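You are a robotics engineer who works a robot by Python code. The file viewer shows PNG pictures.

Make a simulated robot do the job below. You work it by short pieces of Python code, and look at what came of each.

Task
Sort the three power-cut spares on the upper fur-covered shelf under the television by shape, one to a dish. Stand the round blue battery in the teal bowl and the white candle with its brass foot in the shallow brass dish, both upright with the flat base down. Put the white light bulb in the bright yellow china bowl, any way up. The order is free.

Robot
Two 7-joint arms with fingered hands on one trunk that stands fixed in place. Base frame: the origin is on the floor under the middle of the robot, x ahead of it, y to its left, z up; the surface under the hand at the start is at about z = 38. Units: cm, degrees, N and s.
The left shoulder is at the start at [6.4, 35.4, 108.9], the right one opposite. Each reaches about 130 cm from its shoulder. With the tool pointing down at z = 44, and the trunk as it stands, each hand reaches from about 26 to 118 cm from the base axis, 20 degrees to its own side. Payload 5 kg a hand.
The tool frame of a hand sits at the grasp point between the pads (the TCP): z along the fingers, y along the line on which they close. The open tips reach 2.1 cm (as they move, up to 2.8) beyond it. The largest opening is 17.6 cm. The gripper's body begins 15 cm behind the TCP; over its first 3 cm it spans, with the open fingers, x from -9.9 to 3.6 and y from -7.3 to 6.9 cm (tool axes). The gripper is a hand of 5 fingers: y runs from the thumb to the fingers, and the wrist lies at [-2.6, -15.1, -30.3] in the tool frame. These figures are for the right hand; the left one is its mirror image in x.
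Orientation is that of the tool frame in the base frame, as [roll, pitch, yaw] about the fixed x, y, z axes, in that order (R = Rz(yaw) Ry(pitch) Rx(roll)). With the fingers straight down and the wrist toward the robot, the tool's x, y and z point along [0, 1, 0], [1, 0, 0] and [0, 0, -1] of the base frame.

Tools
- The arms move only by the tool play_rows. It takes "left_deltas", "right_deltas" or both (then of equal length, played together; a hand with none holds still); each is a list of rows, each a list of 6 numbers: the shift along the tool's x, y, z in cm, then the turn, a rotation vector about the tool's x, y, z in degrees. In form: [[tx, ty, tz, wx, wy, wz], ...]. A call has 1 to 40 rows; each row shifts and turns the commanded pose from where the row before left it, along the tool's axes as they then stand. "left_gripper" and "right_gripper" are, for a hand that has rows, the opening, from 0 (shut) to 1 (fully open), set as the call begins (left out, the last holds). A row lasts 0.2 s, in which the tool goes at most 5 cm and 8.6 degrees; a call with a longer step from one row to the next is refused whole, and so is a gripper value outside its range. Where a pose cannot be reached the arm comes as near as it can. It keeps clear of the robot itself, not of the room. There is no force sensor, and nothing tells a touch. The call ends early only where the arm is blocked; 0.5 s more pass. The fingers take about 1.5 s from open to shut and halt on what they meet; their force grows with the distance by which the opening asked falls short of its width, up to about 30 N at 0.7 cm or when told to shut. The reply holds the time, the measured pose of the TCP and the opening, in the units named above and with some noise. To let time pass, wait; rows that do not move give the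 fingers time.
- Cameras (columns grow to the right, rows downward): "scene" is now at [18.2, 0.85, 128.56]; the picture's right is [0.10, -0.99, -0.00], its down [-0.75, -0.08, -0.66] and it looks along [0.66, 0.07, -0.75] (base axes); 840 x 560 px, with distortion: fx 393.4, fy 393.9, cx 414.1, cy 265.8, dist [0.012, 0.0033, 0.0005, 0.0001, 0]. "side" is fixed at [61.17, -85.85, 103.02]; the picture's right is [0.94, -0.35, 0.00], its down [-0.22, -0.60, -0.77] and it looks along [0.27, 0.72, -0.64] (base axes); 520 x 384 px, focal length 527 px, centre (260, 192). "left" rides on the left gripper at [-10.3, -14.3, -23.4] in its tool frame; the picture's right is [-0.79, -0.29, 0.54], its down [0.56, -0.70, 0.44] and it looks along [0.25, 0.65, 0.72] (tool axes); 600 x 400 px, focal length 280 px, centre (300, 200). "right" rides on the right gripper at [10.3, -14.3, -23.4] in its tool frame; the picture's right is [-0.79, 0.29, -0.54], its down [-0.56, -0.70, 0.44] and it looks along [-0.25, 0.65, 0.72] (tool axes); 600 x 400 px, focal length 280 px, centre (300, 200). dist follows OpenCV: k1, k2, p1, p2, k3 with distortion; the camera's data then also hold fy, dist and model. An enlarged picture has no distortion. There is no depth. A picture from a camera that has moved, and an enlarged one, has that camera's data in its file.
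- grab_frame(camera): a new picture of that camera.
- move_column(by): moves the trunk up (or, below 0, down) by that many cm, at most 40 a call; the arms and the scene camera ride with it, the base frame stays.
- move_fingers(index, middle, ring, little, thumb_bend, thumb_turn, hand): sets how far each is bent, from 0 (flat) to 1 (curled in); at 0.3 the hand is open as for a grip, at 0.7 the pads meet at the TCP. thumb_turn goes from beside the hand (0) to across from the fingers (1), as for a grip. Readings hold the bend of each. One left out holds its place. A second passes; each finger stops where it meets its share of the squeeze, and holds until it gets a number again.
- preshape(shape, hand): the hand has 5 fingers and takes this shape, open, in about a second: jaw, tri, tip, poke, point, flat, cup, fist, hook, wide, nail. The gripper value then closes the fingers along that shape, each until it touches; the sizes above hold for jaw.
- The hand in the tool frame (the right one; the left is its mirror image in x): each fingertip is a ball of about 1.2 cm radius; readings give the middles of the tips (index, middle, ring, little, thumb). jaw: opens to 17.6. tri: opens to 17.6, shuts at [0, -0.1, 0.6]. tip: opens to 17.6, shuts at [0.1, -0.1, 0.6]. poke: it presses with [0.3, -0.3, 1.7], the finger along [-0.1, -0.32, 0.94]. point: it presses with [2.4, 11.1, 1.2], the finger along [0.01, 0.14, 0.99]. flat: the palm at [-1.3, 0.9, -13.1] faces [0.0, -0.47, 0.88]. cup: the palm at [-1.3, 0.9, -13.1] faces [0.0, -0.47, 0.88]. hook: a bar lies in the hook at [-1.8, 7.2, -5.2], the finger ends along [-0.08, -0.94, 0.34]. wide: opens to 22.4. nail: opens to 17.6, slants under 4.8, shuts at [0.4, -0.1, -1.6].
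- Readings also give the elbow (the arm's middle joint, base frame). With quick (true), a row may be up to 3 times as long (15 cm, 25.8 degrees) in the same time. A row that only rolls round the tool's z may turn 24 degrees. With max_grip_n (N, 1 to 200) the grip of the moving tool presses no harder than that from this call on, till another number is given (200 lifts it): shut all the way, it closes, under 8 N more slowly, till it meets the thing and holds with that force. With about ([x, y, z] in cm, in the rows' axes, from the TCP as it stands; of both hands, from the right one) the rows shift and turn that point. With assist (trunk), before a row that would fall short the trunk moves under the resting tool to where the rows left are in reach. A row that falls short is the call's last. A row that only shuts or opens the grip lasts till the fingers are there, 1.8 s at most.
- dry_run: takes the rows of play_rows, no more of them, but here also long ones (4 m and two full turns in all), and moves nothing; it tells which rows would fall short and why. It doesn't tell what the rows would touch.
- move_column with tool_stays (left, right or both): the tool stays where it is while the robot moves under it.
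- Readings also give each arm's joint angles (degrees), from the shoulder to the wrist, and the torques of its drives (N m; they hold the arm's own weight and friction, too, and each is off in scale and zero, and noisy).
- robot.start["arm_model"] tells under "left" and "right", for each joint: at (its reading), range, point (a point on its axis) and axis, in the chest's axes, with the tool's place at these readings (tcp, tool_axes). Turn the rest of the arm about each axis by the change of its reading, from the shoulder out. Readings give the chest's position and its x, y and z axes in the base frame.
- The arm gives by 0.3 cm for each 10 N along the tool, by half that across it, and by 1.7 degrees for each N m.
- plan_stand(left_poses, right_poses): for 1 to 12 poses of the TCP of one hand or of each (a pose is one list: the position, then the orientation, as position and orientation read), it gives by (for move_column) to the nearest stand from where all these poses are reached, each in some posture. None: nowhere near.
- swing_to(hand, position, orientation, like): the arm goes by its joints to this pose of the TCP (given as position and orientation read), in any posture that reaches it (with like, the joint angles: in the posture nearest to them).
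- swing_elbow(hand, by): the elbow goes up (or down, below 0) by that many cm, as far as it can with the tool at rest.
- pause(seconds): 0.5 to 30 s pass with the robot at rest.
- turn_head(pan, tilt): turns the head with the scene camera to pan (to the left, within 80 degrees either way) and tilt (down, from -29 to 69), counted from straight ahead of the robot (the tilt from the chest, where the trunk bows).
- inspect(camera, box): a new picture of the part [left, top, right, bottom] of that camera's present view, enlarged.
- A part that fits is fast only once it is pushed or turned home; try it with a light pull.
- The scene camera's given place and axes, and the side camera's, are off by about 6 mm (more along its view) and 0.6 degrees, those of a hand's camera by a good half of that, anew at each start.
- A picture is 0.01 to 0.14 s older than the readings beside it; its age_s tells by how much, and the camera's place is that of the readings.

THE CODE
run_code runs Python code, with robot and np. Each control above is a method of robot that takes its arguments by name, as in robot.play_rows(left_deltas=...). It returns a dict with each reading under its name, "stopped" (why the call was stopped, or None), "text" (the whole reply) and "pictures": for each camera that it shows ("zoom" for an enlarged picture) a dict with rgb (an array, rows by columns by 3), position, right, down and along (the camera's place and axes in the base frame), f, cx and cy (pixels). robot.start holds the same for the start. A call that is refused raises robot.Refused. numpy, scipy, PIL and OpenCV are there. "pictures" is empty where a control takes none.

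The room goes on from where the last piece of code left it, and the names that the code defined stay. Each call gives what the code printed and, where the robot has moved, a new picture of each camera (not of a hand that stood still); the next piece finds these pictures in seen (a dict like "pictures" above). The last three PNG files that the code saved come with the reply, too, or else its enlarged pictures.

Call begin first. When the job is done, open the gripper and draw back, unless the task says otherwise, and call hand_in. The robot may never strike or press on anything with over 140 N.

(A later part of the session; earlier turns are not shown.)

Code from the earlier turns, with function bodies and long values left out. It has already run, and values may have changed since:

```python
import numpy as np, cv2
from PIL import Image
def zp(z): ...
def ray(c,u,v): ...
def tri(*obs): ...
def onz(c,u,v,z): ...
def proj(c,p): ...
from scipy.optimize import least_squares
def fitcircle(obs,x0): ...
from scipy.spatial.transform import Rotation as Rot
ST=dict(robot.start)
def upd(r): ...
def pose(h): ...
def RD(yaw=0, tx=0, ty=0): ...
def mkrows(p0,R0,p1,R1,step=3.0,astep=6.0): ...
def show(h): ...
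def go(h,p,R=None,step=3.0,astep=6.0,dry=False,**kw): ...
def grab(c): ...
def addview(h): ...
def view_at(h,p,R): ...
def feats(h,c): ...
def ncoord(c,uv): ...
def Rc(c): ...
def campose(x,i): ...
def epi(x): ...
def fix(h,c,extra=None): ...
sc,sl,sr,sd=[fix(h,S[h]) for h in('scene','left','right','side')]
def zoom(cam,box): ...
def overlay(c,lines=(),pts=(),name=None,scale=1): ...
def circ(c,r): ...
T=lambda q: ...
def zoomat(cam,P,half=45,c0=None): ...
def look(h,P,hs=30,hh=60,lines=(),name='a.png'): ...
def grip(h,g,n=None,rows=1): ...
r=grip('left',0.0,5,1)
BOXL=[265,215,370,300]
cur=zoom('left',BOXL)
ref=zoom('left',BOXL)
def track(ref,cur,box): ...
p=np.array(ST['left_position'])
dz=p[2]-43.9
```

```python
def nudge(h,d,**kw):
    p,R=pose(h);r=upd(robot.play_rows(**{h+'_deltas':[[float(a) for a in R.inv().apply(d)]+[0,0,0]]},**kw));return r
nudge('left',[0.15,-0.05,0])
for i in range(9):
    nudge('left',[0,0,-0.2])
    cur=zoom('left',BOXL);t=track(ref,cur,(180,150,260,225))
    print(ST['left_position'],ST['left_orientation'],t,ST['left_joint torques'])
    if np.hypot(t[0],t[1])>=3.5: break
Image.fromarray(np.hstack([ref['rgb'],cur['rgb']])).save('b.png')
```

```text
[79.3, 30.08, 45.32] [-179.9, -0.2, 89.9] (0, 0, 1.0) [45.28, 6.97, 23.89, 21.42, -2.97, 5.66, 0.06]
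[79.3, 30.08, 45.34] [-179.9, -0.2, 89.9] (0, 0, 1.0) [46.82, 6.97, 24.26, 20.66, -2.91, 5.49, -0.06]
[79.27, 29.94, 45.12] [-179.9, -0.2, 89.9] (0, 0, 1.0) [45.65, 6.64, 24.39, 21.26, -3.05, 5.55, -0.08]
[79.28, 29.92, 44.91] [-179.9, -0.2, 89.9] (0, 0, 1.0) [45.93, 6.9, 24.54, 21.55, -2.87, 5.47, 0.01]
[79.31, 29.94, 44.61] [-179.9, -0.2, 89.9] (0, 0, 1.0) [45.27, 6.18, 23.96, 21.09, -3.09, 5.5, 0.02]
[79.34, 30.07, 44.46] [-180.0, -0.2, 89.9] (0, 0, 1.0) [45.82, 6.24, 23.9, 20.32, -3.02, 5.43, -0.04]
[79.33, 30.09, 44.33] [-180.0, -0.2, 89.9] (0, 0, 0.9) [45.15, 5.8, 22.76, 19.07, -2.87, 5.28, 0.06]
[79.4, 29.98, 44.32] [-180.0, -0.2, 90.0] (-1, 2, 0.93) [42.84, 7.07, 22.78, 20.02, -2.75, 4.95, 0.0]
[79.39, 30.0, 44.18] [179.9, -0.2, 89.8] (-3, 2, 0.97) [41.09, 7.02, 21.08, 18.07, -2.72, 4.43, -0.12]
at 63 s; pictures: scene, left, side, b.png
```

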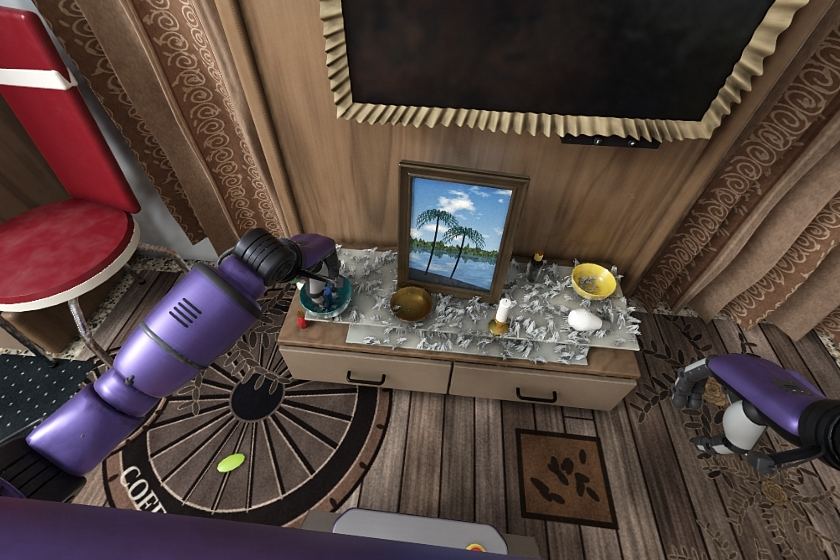

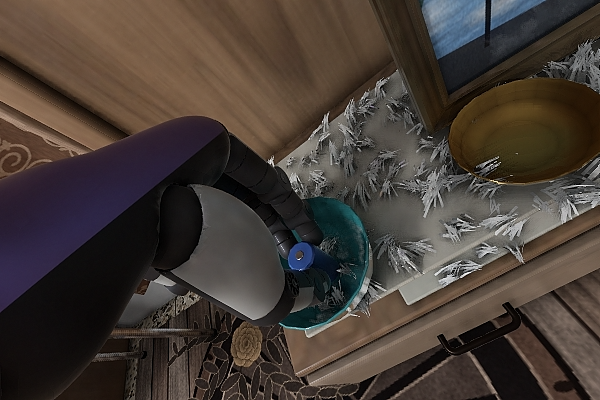

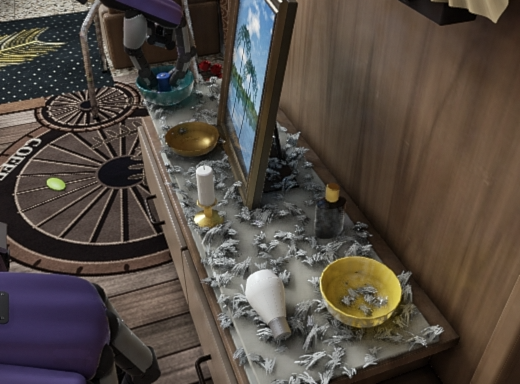

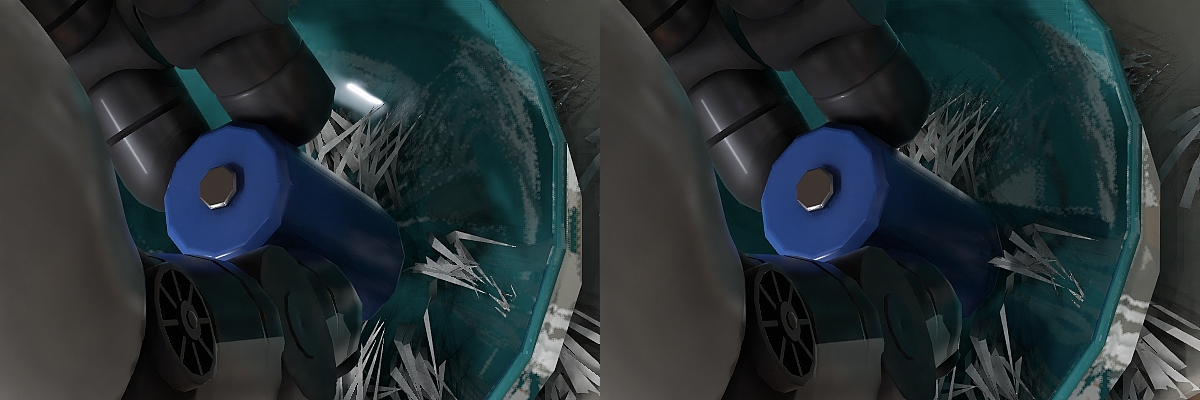

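```python
nudge('left',[0,0,0.15])
grip('left',0.0,3,3)
grip('left',0.19,None,4)
grip('left',0.25,None,4)
print(ST['left_joint torques'])
_=look('left',[79.3,29.9,43],hs=36,hh=85,lines=[circ([79.33,29.93,44.34],6.95)])
```

```text
left w 2.48 [[-1.51, 2.26, 0.68], [1.46, 2.43, 0.59], [4.43, -0.9, -11.01], [6.41, -1.17, -11.91], [0.02, -2.84, 0.61]] [0.66, 0.65, 1.0, 1.0, 0.64, 1.0]
left w 3.21 [[-1.6, 2.83, 0.66], [1.53, 2.88, 0.59], [4.32, -1.23, -9.7], [6.39, -1.53, -10.81], [0.02, -3.06, 0.63]] [0.62, 0.63, 0.95, 0.96, 0.63, 1.0]
left w 4.44 [[-1.62, 3.28, 0.78], [1.54, 3.37, 0.73], [4.3, -1.31, -9.63], [6.39, -1.53, -10.81], [0.03, -3.59, 0.5]] [0.6, 0.6, 0.95, 0.96, 0.6, 1.0]
[44.88, 6.92, 23.38, 19.66, -3.04, 5.48, -0.09]
tips [[82.59, 28.44, 43.27], [82.7, 31.6, 43.34], [75.73, 30.11, 43.56]]
at 67 s; pictures: scene, left, side, a.png
```

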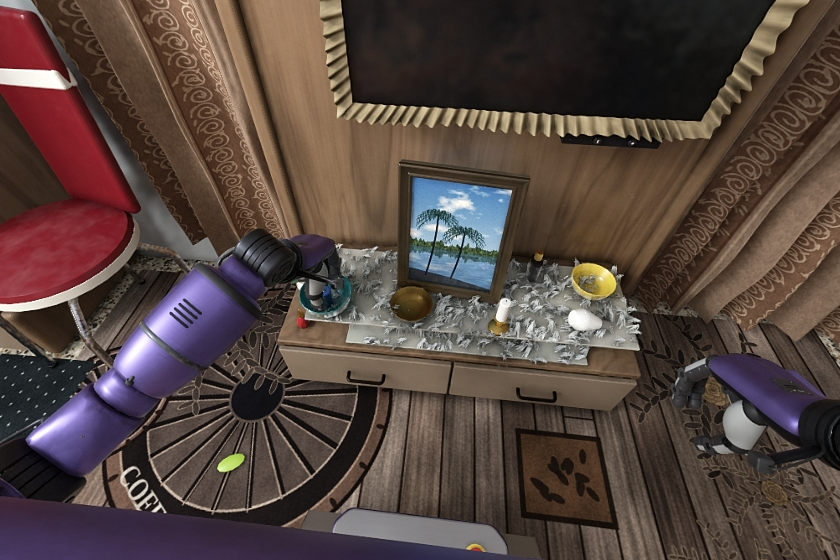

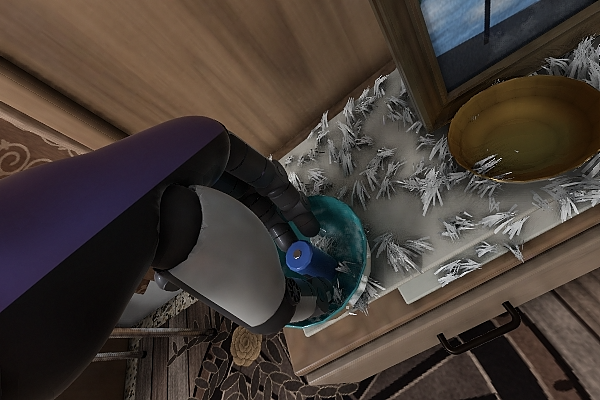

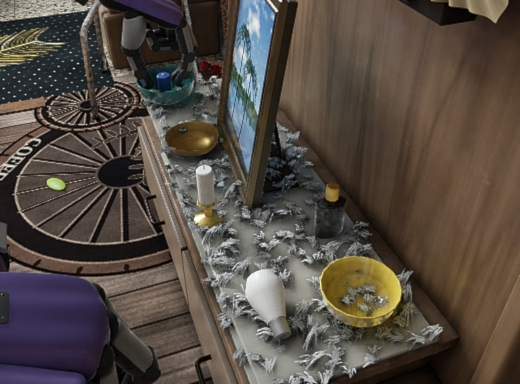

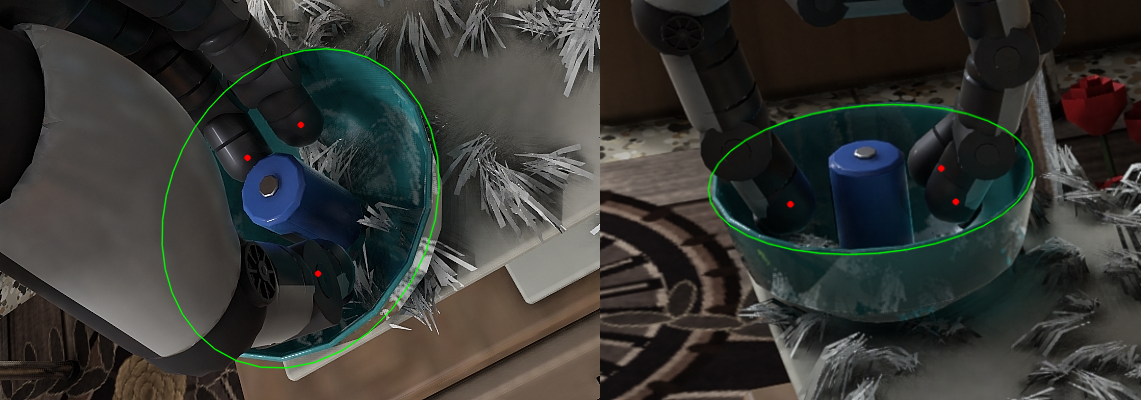

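```python
p,R=pose('left')
go('left',[p[0],p[1],48],RD(0),step=1.0)
go('left',[p[0],p[1],56],RD(0),step=2.5)
go('left',[60,48,58],RD(0));upd(robot.pause(seconds=0.5))
c=zoomat('side',[79.3,29.9,43],30,sd)
overlay(c,[circ([79.33,29.93,44.34],6.95)],name='a.png')
for yaw in(-45,-60):
    print(yaw,robot.plan_stand(right_poses=[[76.65,-16.7,48.5,180,0,90+yaw],[79.9,6.9,49,180,0,90+yaw],[79.9,6.9,55,180,0,90+yaw]])['text'])
p0,R0=pose('right')
for yaw in(-45,-60):
    rows=mkrows(p0,R0,[70,-25,58],RD(yaw),10,20)+mkrows(np.array([70,-25,58.]),RD(yaw),[76.65,-16.7,48.5],RD(yaw),5,20)+mkrows(np.array([76.65,-16.7,48.5]),RD(yaw),[76.65,-16.7,54],RD(yaw),5,20)+mkrows(np.array([76.65,-16.7,54]),RD(yaw),[79.9,6.9,54],RD(yaw),5,20)+mkrows(np.array([79.9,6.9,54]),RD(yaw),[79.9,6.9,49],RD(yaw),5,20)
    print(yaw,len(rows),robot.dry_run(right_deltas=rows)['text'])
```

```text
left [79.33, 30.09, 47.97] [180.0, -0.2, 89.9] w 4.43 q [29.9, 26.0, -28.6, 104.9, 12.8, -76.4, 32.8] elbow [24.89, 55.82, 66.95]
left [79.25, 30.1, 55.92] [-179.9, 0.0, 90.0] w 4.43 q [33.7, 26.4, -26.6, 110.4, 16.0, -85.1, 32.2] elbow [27.59, 56.14, 68.59]
left [60.02, 47.95, 57.97] [179.9, 0.2, 90.0] w 4.43 q [1.3, 48.8, -1.4, 133.0, 30.9, -76.3, 32.8] elbow [5.23, 73.2, 75.67]
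-45 by: None
-60 by: -20.0
-45 15 every row is in reach
right fingertips at the last pose, as now bent (base frame): [[83.8, 5.2, 48.4], [81.6, 3.0, 48.4], [75.9, 4.6, 58.8], [74.4, 3.4, 59.9], [77.1, 9.7, 48.6]]
-60 15 every row is in reach
right fingertips at the last pose, as now bent (base frame): [[83.2, 4.2, 48.4], [80.5, 2.7, 48.4], [75.5, 5.7, 58.8], [73.6, 4.9, 59.9], [78.0, 10.3, 48.6]]
at 73 s; pictures: scene, left, side, a.png
```

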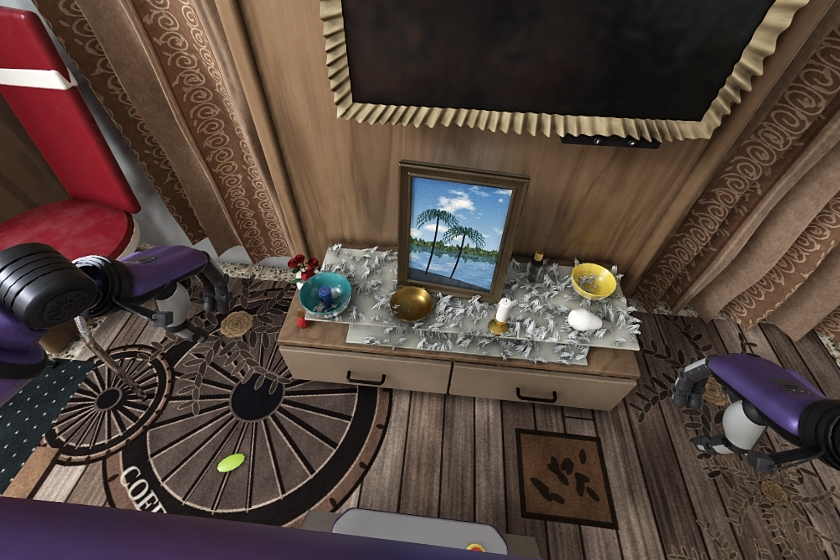

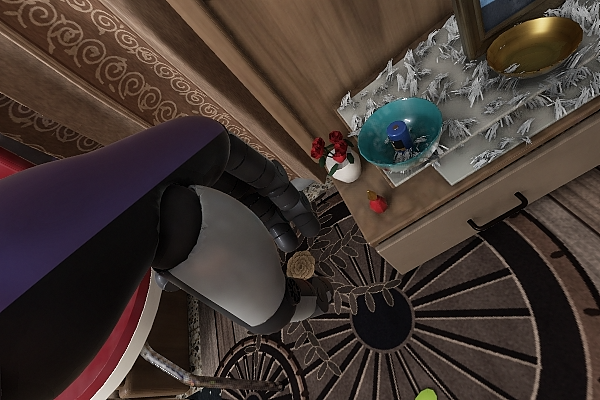

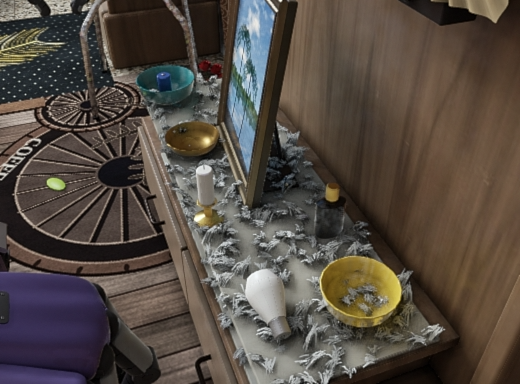

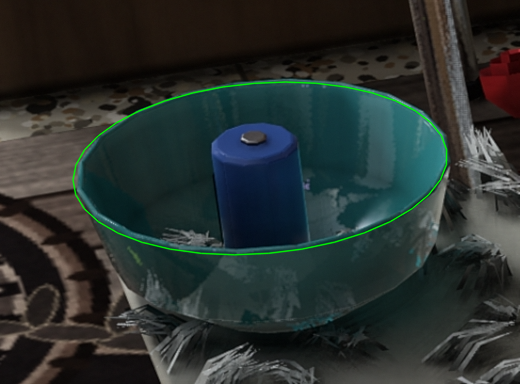

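```python
AM=robot.start['arm_model']
def fk(h,q,dz=0):
    m=AM[h];p=np.array(m['tcp'],float);R=np.array(m['tool_axes']).T;el=np.array(m['point'][3],float)
    for i in range(6,-1,-1):
        a=np.array(m['axis'][i]);r=Rot.from_rotvec(a/np.linalg.norm(a)*np.radians(q[i]-m['at'][i])).as_matrix();o=np.array(m['point'][i])
        p=o+r@(p-o);R=r@R
        if i<3: el=o+r@(el-o)
    C=np.array(ST['chest axes']).T;cp=np.array(ST['chest position'])+[0,0,dz]
    return cp+C@p,C@R,cp+C@el
print(fk('right',ST['right_joint angles'])[0],ST['right_position'])
def ik(h,P,R,q0,dz=0):
    rg=np.array(AM[h]['range']);mid=rg.mean(1);hw=(rg[:,1]-rg[:,0])/2
    def res(q):
        p,M,_=fk(h,q,dz);return np.r_[(p-P)*3,np.degrees(Rot.from_matrix(M@R.as_matrix().T).as_rotvec())*3,((q-mid)/hw)**4]
    s=least_squares(res,q0);return s.x.round(0),fk(h,s.x,dz)[2].round(0)
for yaw in (-45,-60):
  for dz in (0,15,25):
    print(yaw,dz,*ik('right',np.array([76.65,-16.7,48.5]),RD(yaw),[30,10,-30,110,-10,-100,50],dz),*ik('right',np.array([79.9,6.9,54]),RD(yaw),[30,10,-30,110,-10,-100,50],dz))
ca=zoomat('side',[76.65,-16.7,45],42,sd);cb=zoomat('scene',[76.65,-16.7,45],24,sc)
C=[76.65,-16.72]
ln=[circ([*C,50.7],1.45),circ([*C,44],1.45),circ([*C,39.3],2.7)]
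a=overlay(ca,ln);b=overlay(cb,ln);a=cv2.resize(a,(int(a.shape[1]*b.shape[0]/a.shape[0]),b.shape[0]))
Image.fromarray(np.hstack([a,b])).save('a.png')
```

```text
[ 51.48625321 -52.14715372  50.46314954] [52.13, -52.1, 50.07]
-45 0 [  30.   -5.  -28.   94.  -30. -101.   64.] [ 26. -30.  63.] [  88.   -6. -104.   69.   52.  -95.  126.] [ 54. -27.  98.]
-45 15 [ 32.   4. -41.  80. -19. -90.  83.] [ 28. -36.  79.] [ 67.  -9. -90.  54.  26. -91. 116.] [ 47. -24.  98.]
-45 25 [ 39.   8. -58.  66.  -8. -82.  99.] [ 32. -39.  91.] [ 59. -16. -85.  35.  16. -79. 113.] [ 42. -18. 104.]
-60 0 [  32.  -10.  -26.   88.  -38. -106.   74.] [ 28. -25.  65.] [  88.  -11. -106.   59.   60.  -99.  135.] [ 53. -22.  98.]
-60 15 [ 34.  -1. -38.  73. -24. -97.  93.] [ 29. -32.  80.] [ 68. -16. -90.  41.  32. -94. 125.] [ 46. -18.  99.]
-60 25 [ 43.   3. -59.  59.  -5. -88. 111.] [ 35. -35.  93.] [ 61. -29. -82.  10.  19. -76. 119.] [ 39.  -8. 108.]
at 73 s; pictures: a.png
```

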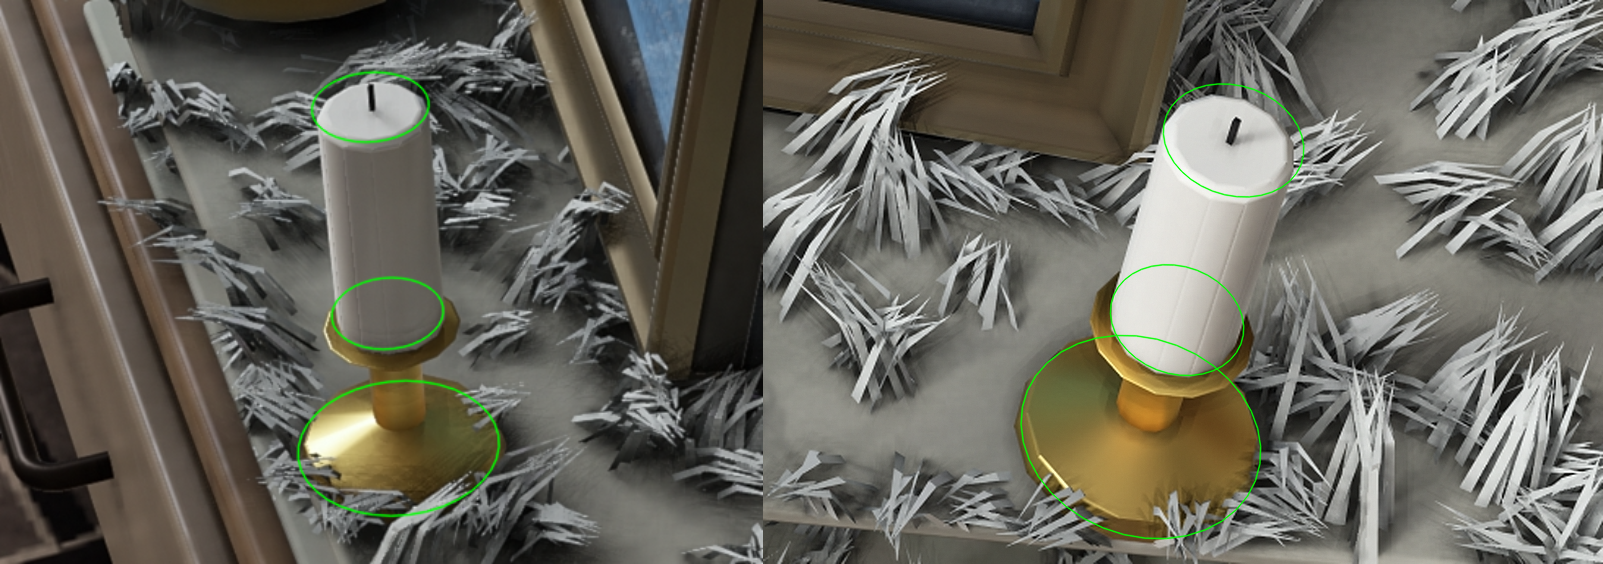

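```python
YAW=-45
go('right',[62,-38,58],RD(-15),right_gripper=0.3)
go('right',[70,-20,58],RD(YAW))
go('right',[74,6.9,56],RD(YAW),step=2.5);upd(robot.pause(seconds=0.5));show('right')
print(ST['chest position'],ST['chest axes'])
```

```text
right [62.14, -38.03, 58.04] [179.9, 0.4, 74.4] w 5.29 q [14.7, 32.6, -17.8, 134.4, 7.7, -97.3, 45.8] elbow [13.5, -61.1, 66.92]
right [69.57, -20.01, 58.23] [-179.9, 0.1, 45.2] w 5.29 q [29.5, 1.5, -32.2, 113.8, -27.7, -116.4, 60.9] elbow [26.03, -34.72, 62.84]
right [73.96, 7.17, 56.2] [179.5, 0.1, 45.0] w 5.29 q [46.2, -13.9, -51.4, 81.5, -20.3, -116.2, 85.8] elbow [36.4, -20.54, 71.59]
right [74.02, 7.0, 56.04] [-179.9, -0.6, 45.2] w 5.29 q [45.9, -13.5, -51.1, 82.3, -20.1, -115.8, 85.7] elbow [36.29, -20.92, 71.3]
[6.09, 0.02, 109.58] [[0.9815, 0.0, -0.1912], [0.0, 1.0, -0.0002], [0.1912, 0.0002, 0.9815]]
at 80 s; pictures: scene, right, side
```

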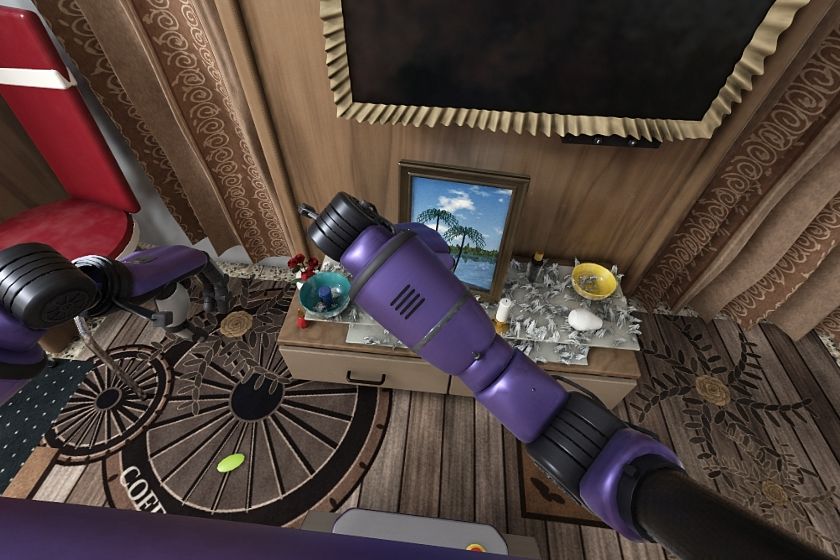

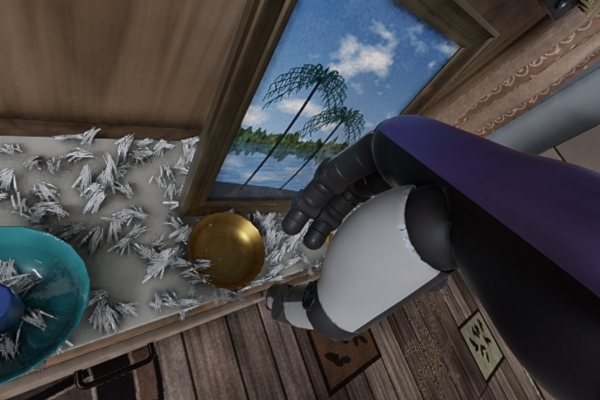

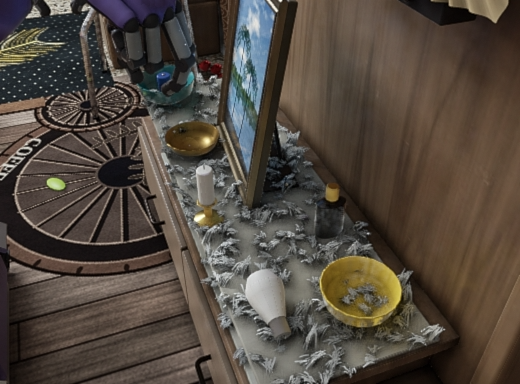

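```python
r=upd(robot.move_column(by=12));print(ST['chest position'],ST['chest axes']);show('right');show('left')
go('right',[77.5,6.9,52],RD(YAW),step=2.5);upd(robot.pause(seconds=0.5));show('right')
dr=zoomat('right',[79.88,6.88,41],65)
a=overlay(dr,[circ([79.88,6.88,42.12],5.72),circ([79.88,6.88,39.6],2.8)],[[79.88,6.88,39.6]])
c=zoom('side',[110,20,300,160]);b=cv2.resize(c['rgb'],(542,400))
Image.fromarray(np.hstack([a,b])).save('a.png')
```

```text
[3.94, 0.0, 121.65] [[0.9948, 0.0, -0.1016], [0.0, 1.0, -0.0002], [0.1016, 0.0002, 0.9948]]
right [74.13, 7.08, 68.07] [179.3, -0.7, 45.1] w 5.29 q [56.7, -5.6, -69.7, 79.2, 9.0, -115.5, 105.7] elbow [43.63, -27.04, 91.28]
left [60.05, 47.98, 69.76] [180.0, 0.2, 90.0] w 4.43 q [-0.4, 48.4, -3.6, 130.5, 31.1, -76.4, 32.3] elbow [4.77, 72.81, 87.69]
right [77.24, 7.02, 52.2] [-179.3, 0.2, 45.2] w 5.29 q [61.6, -7.6, -88.5, 58.8, 24.9, -94.1, 116.4] elbow [45.28, -24.99, 94.33]
right [77.23, 6.98, 52.07] [-179.3, 0.1, 45.2] w 5.29 q [61.5, -7.4, -88.6, 59.1, 24.7, -94.1, 116.6] elbow [45.03, -25.27, 94.53]
at 84 s; pictures: scene, right, left, side, a.png
```

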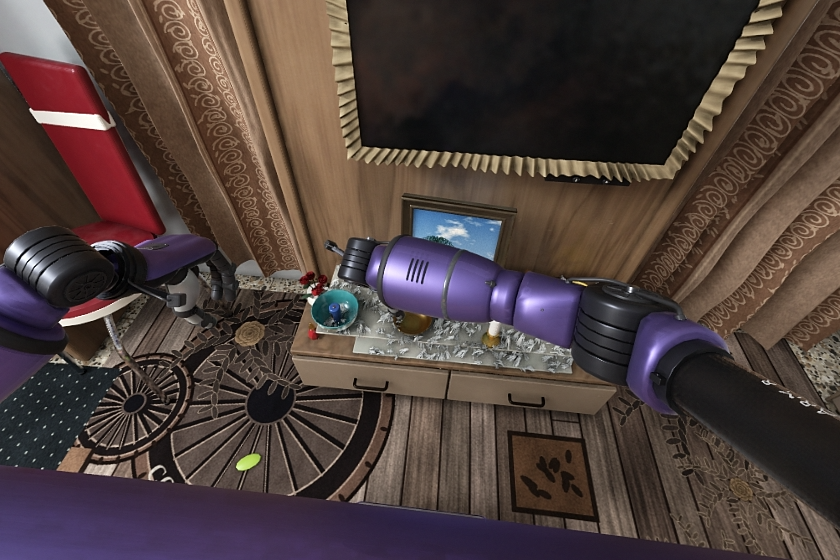

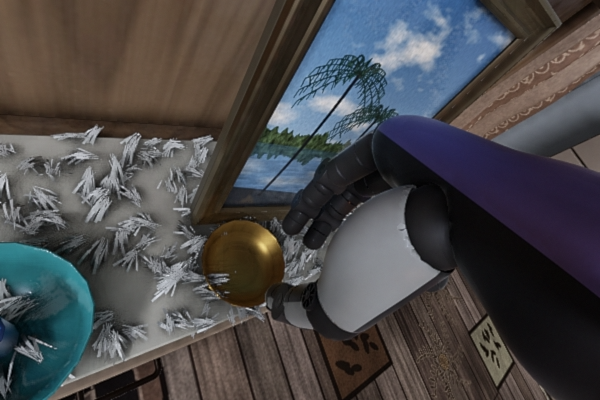

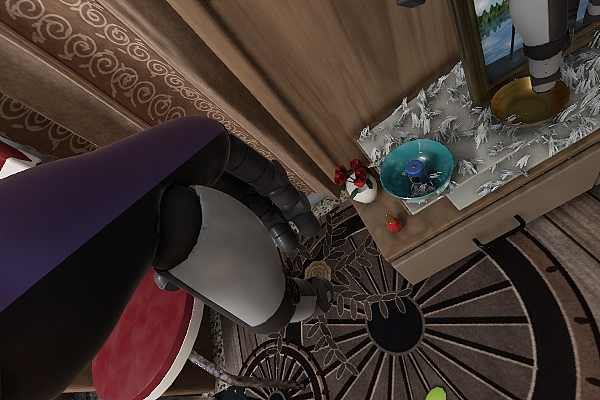

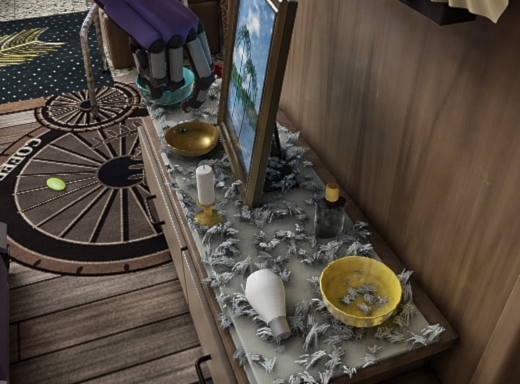

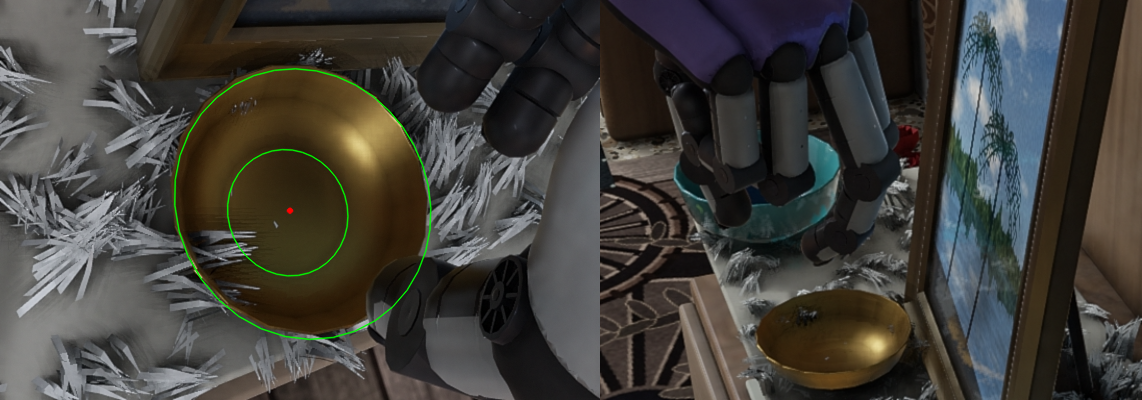

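```python
def ony(c,u,v,y):
    o,d=ray(c,u,v);return (o+d*(y-o[1])/d[1]).round(2)
s=c['rgb'].shape[1]/542
for (u,v) in[(297,135),(272,25)]:
    q=ony(c,u*s,v*s,3.8);print(q,'frame x',84.3+(q[1]+16.66)*0.0955+(q[2]-39.4)*0.168)
YAW=-55
def Ry(): return RD(YAW)
ty=Ry().apply([0,1,0])
PC_=np.array([76.67,-16.72,0])-0.12*ty
go('right',[74,0,57],Ry(),step=2.5,right_gripper=0.34)
go('right',[75,-16.7,57],Ry(),step=2.5)
go('right',[PC_[0],PC_[1],54],Ry(),step=1.5);upd(robot.pause(seconds=0.6));show('right')
a,b=look('right',[76.65,-16.7,50],hs=50,hh=70,lines=[circ([*C,50.6],1.4),circ([*C,39.3],2.8)])
```

```text
[84.86  3.8  58.33] frame x 89.43417
[83.66  3.8  66.05] frame x 90.73113
right [74.06, 0.06, 56.75] [179.9, 0.0, 35.2] w 6.04 q [61.4, 0.4, -84.9, 73.7, 25.9, -107.4, 125.0] elbow [45.76, -32.22, 93.65]
right [74.91, -16.76, 57.22] [-179.5, -0.3, 34.9] w 6.05 q [61.3, 19.0, -84.1, 89.5, 27.3, -104.9, 123.3] elbow [44.73, -48.22, 94.73]
right [76.46, -16.75, 53.9] [179.6, 0.5, 34.7] w 6.05 q [60.4, 16.6, -84.8, 83.1, 25.7, -102.0, 121.9] elbow [44.63, -45.98, 93.34]
right [76.54, -16.72, 53.97] [179.6, 0.3, 34.7] w 6.05 q [60.3, 16.7, -84.9, 83.3, 25.5, -101.9, 122.1] elbow [44.44, -46.31, 93.63]
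tips [[80.13, -19.25, 53.29], [77.6, -21.09, 53.27], [74.05, -13.16, 53.47]]
at 89 s; pictures: scene, right, side, a.png
```

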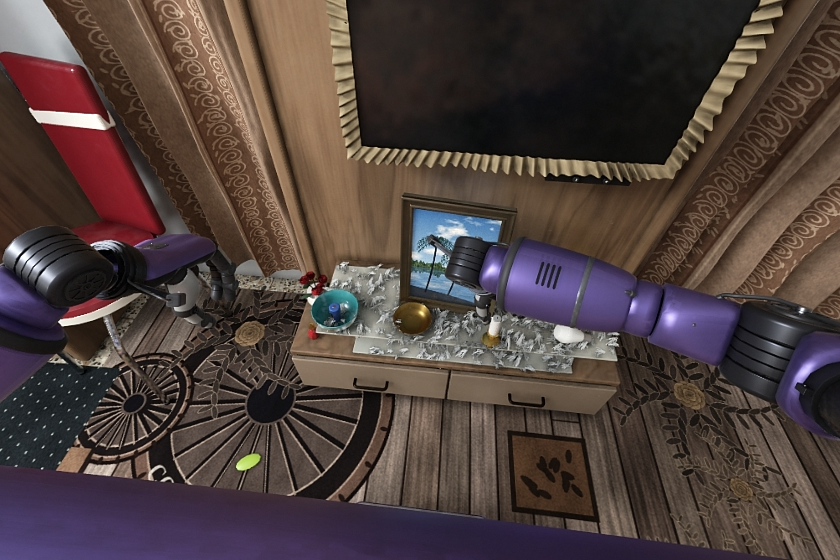

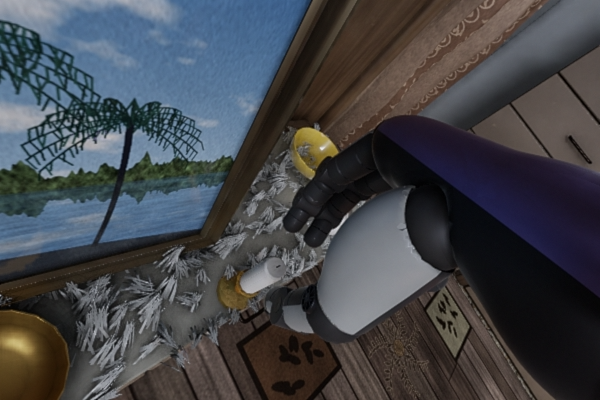

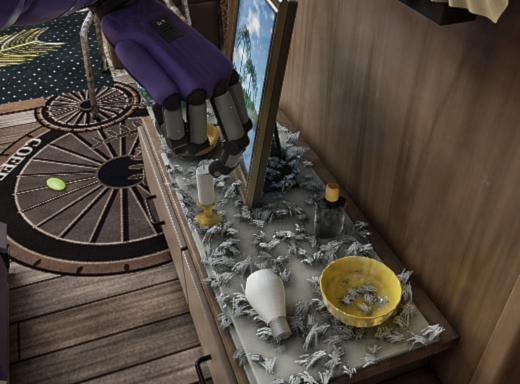

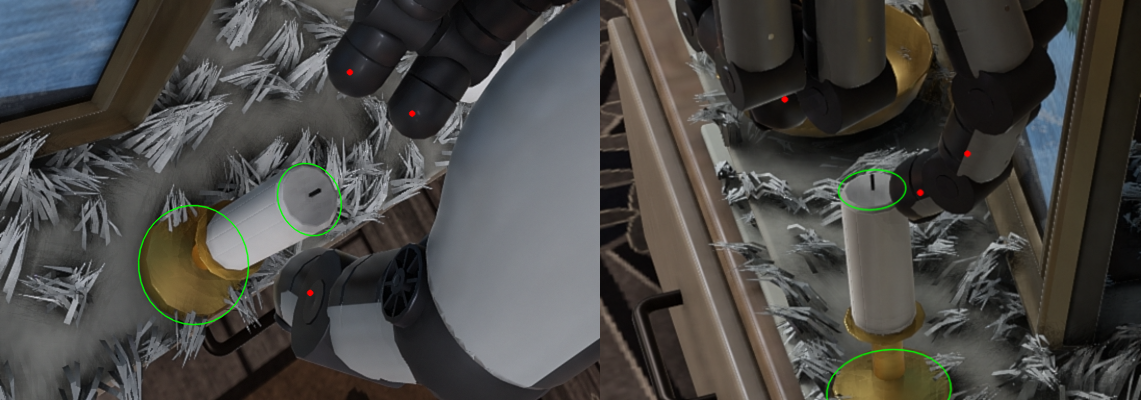

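```python
def settle(h,P,R,tol=0.1,n=2):
    for i in range(n):
        ps=[];rs=[]
        for k in range(3):
            upd(robot.pause(seconds=0.5));p,Rm=pose(h);ps.append(p);rs.append((R.inv()*Rm).as_rotvec())
        e=np.array(P)-np.mean(ps,0);er=-np.degrees(np.mean(rs,0))
        print('err',e.round(2),er.round(2))
        if np.linalg.norm(e)<tol and np.linalg.norm(er)<0.4: break
        upd(robot.play_rows(**{h+'_deltas':[[float(a) for a in list(R.inv().apply(e))+list(er)]]}))
PG=np.array([76.67,-16.72,49.0])-0.08*ty
go('right',PG,Ry(),step=1.0);settle('right',PG,Ry())
grip('right',0.23,5,3)
grip('right',0.0,5,1);upd(robot.pause(seconds=1.0));show('right');print(ST['right_fingertips'])
a,b=look('right',[76.65,-16.7,47],hs=50,hh=70,lines=[circ([*C,50.6],1.4),circ([*C,39.3],2.8)])
```

```text
right [76.67, -16.67, 49.16] [179.7, 0.0, 35.2] w 6.05 q [58.1, 15.5, -86.1, 78.8, 23.7, -97.1, 122.5] elbow [43.24, -45.05, 91.74]
err [-0.05  0.01 -0.14] [ 0.2 -0.   0.2]
err [ 0.1  -0.19 -0.03] [-0.1  0.1 -0.3]
right w 3.89 [[1.4, 3.2, 0.75], [-1.6, 3.16, 0.73], [-4.23, -1.31, -9.86], [-6.37, -1.39, -10.89], [-0.05, -3.45, 0.52]] [0.61, 0.61, 0.95, 0.96, 0.61, 1.0]
right w 1.59 [[1.55, 2.08, 0.73], [-1.69, 1.71, 0.67], [-4.33, -1.29, -9.63], [-6.42, -1.35, -10.8], [0.0, -2.7, 0.55]] [0.66, 0.68, 0.95, 0.96, 0.65, 1.0]
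right [76.71, -16.68, 49.03] [-180.0, 0.1, 35.3] w 1.8 q [58.5, 15.5, -86.8, 78.5, 24.3, -96.7, 122.7] elbow [43.9, -45.31, 91.98]
[[1.55, 2.08, 0.73], [-1.62, 1.79, 0.7], [-4.34, -1.15, -10.66], [-6.37, -1.27, -11.72], [0.01, -2.47, 0.46]]
tips [[79.18, -17.48, 48.3], [76.42, -19.08, 48.33], [75.29, -14.66, 48.57]]
at 99 s; pictures: scene, right, side, a.png
```

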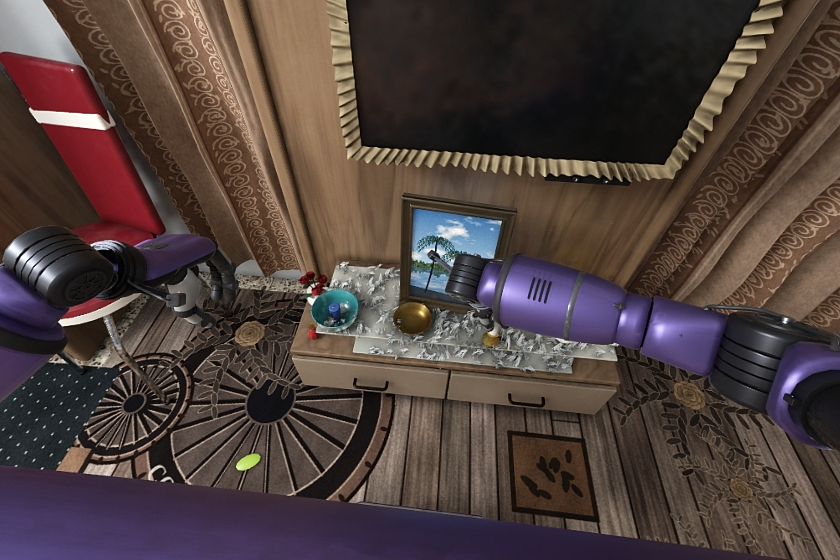

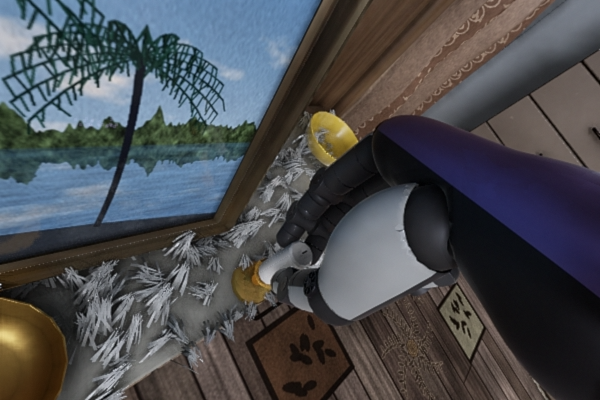

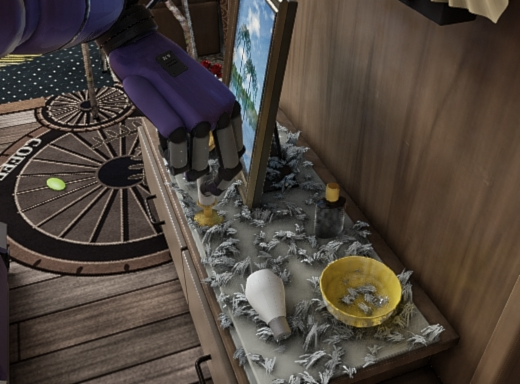

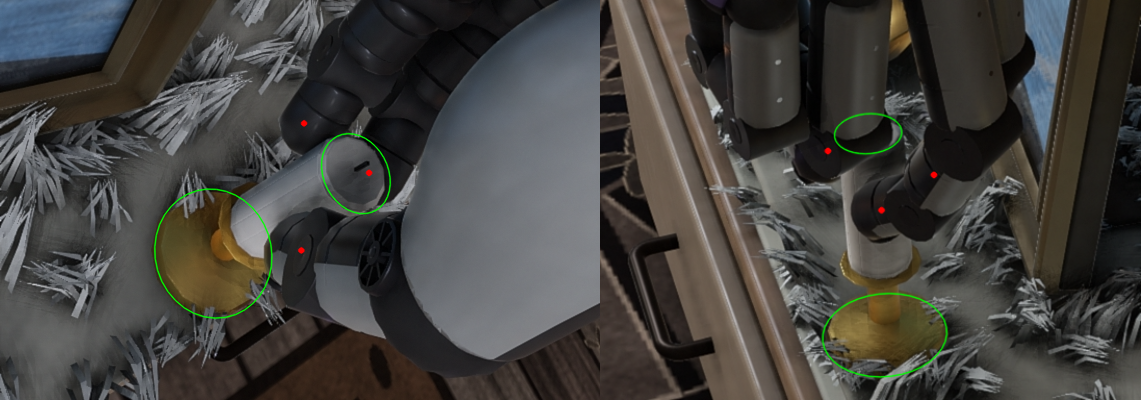

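```python
grip('right',0.0,8,3)
BOXR=[215,220,335,315]
ref=zoom('right',BOXR)
p0,_=pose('right')
go('right',p0+[0,0,1.5],Ry(),step=0.5)
go('right',p0+[0,0,6],Ry(),step=1.2);upd(robot.pause(seconds=0.6))
cur=zoom('right',BOXR)
Image.fromarray(np.hstack([ref['rgb'],cur['rgb']])).save('b.png')
d=np.array(ST['right_position'])-p0;print(d,ST['right_fingertips'],ST['right_joint torques'])
a,b=look('right',np.array([76.65,-16.7,45])+d,hs=50,hh=70,lines=[circ(np.array([*C,50.6])+d,1.4),circ(np.array([*C,39.3])+d,2.8)])
```

```text
right w 1.74 [[1.6, 2.07, 0.64], [-1.56, 1.81, 0.65], [-4.45, -0.91, -11.29], [-6.51, -1.03, -12.2], [0.01, -2.47, 0.46]] [0.66, 0.67, 1.0, 1.0, 0.65, 1.0]
right [76.76, -16.73, 50.36] [180.0, 0.0, 34.7] w 1.66 q [58.9, 16.0, -85.9, 80.0, 24.6, -98.2, 122.7] elbow [43.9, -45.81, 92.45]
right [76.6, -16.85, 55.02] [-180.0, -0.2, 35.1] w 1.64 q [60.9, 17.6, -84.8, 85.1, 26.1, -102.0, 122.1] elbow [44.7, -47.0, 94.51]
[-0.12 -0.14  5.99] [[1.56, 2.09, 0.69], [-1.56, 1.68, 0.68], [-4.41, -0.85, -11.47], [-6.56, -0.89, -12.4], [-0.04, -2.39, 0.56]] [63.73, -6.0, 26.63, 16.4, -4.37, -2.27, 0.24]
tips [[79.07, -17.65, 54.34], [76.28, -19.11, 54.33], [75.18, -14.91, 54.46]]
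at 103 s; pictures: scene, right, side, b.png, a.png
```

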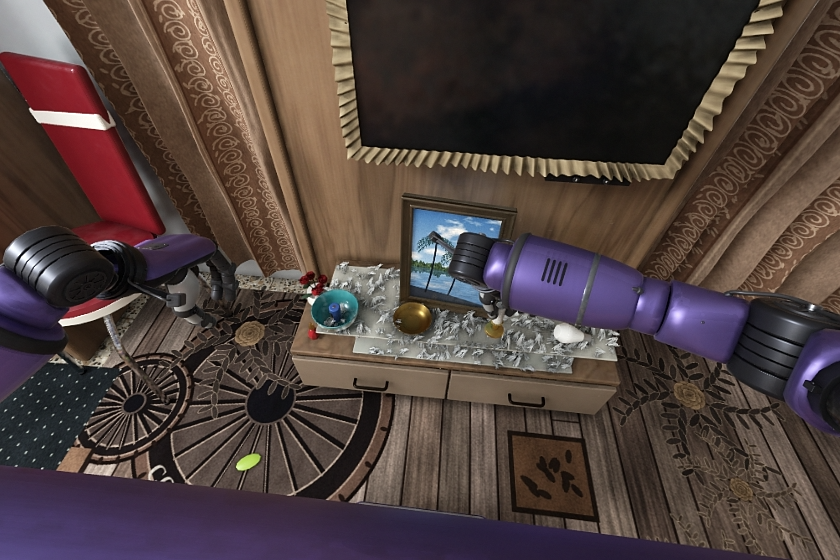

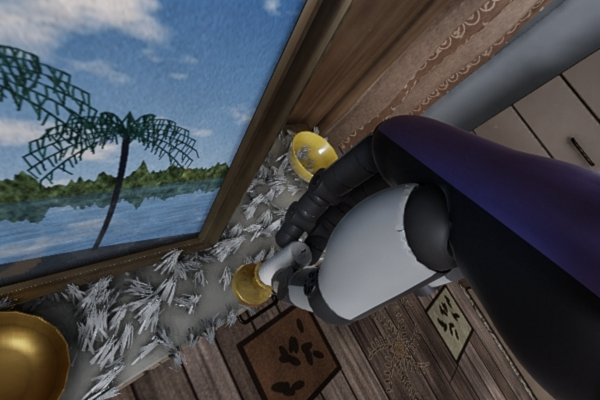

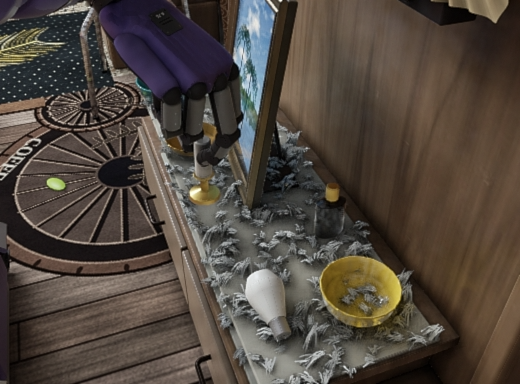

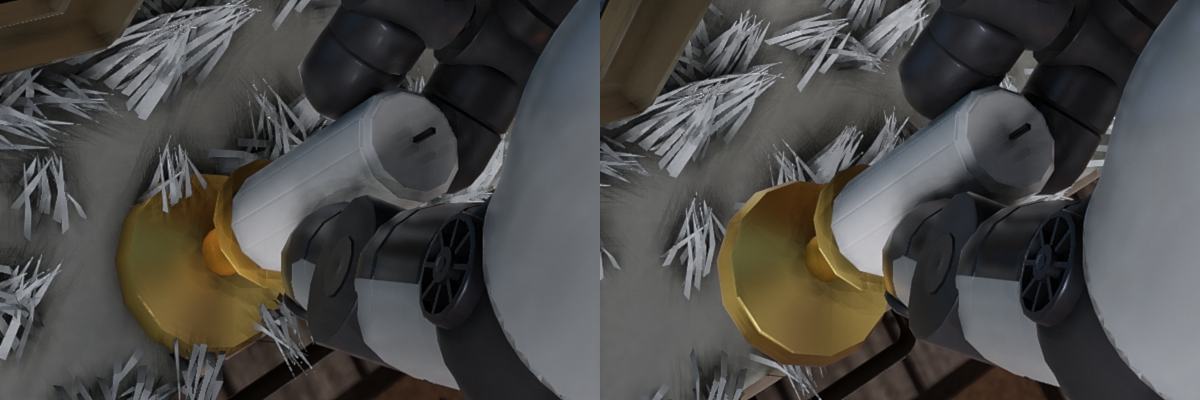

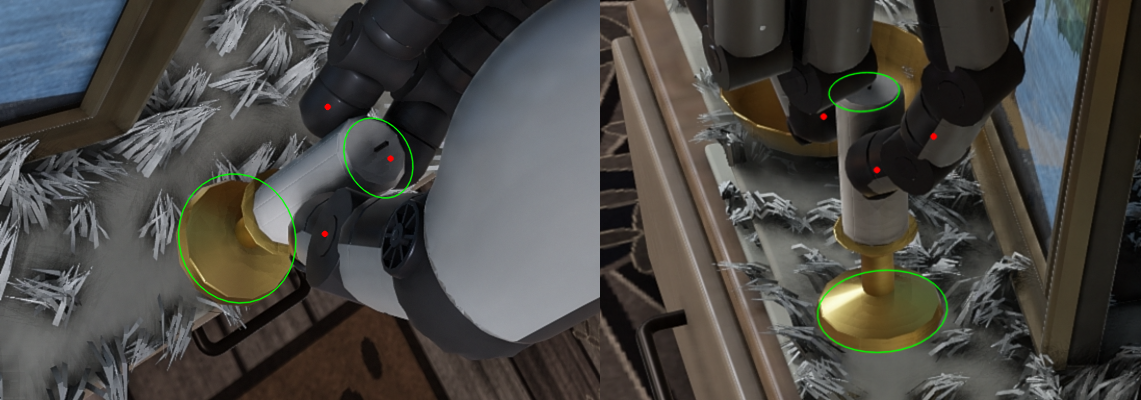

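```python
go('right',[76.8,0,55],Ry(),step=2.0)
go('right',[79.9,6.9,55],Ry(),step=1.5);upd(robot.pause(seconds=0.5))
PD=np.array([79.92,6.92,51.0])
go('right',PD,Ry(),step=0.8);settle('right',PD,Ry(),n=1);upd(robot.pause(seconds=0.5));show('right')
D=[79.88,6.88];fz=39.3+ST['right_position'][2]-49.03
a,b=look('right',[*D,44],hs=42,hh=70,lines=[circ([*D,42.12],5.72),circ([*D,fz],2.8)])
print(ST['right_joint torques'])
```

```text
right [76.73, 0.09, 55.17] [179.6, 0.2, 35.0] w 1.66 q [62.9, -1.5, -87.2, 67.3, 27.6, -102.9, 124.5] elbow [46.66, -29.94, 94.85]
right [79.94, 6.87, 54.91] [-179.5, 0.2, 35.0] w 1.69 q [64.3, -12.2, -86.4, 49.8, 28.1, -97.1, 120.5] elbow [45.38, -21.56, 96.63]
right [79.9, 6.93, 50.95] [179.9, 0.1, 35.2] w 1.69 q [62.1, -14.5, -87.2, 43.6, 26.1, -92.8, 120.2] elbow [44.17, -19.23, 95.46]
err [0.   0.   0.05] [ 0.1 -0.   0.2]
right [79.92, 6.92, 50.95] [179.9, 0.0, 35.2] w 1.69 q [62.1, -14.5, -87.2, 43.7, 26.0, -92.9, 120.3] elbow [44.16, -19.56, 95.55]
tips [[82.28, 6.12, 50.21], [79.67, 4.69, 50.38], [78.54, 8.95, 50.47]]
[67.02, -21.41, 16.82, 15.49, -4.43, -2.18, 0.05]
at 111 s; pictures: scene, right, side, a.png
```

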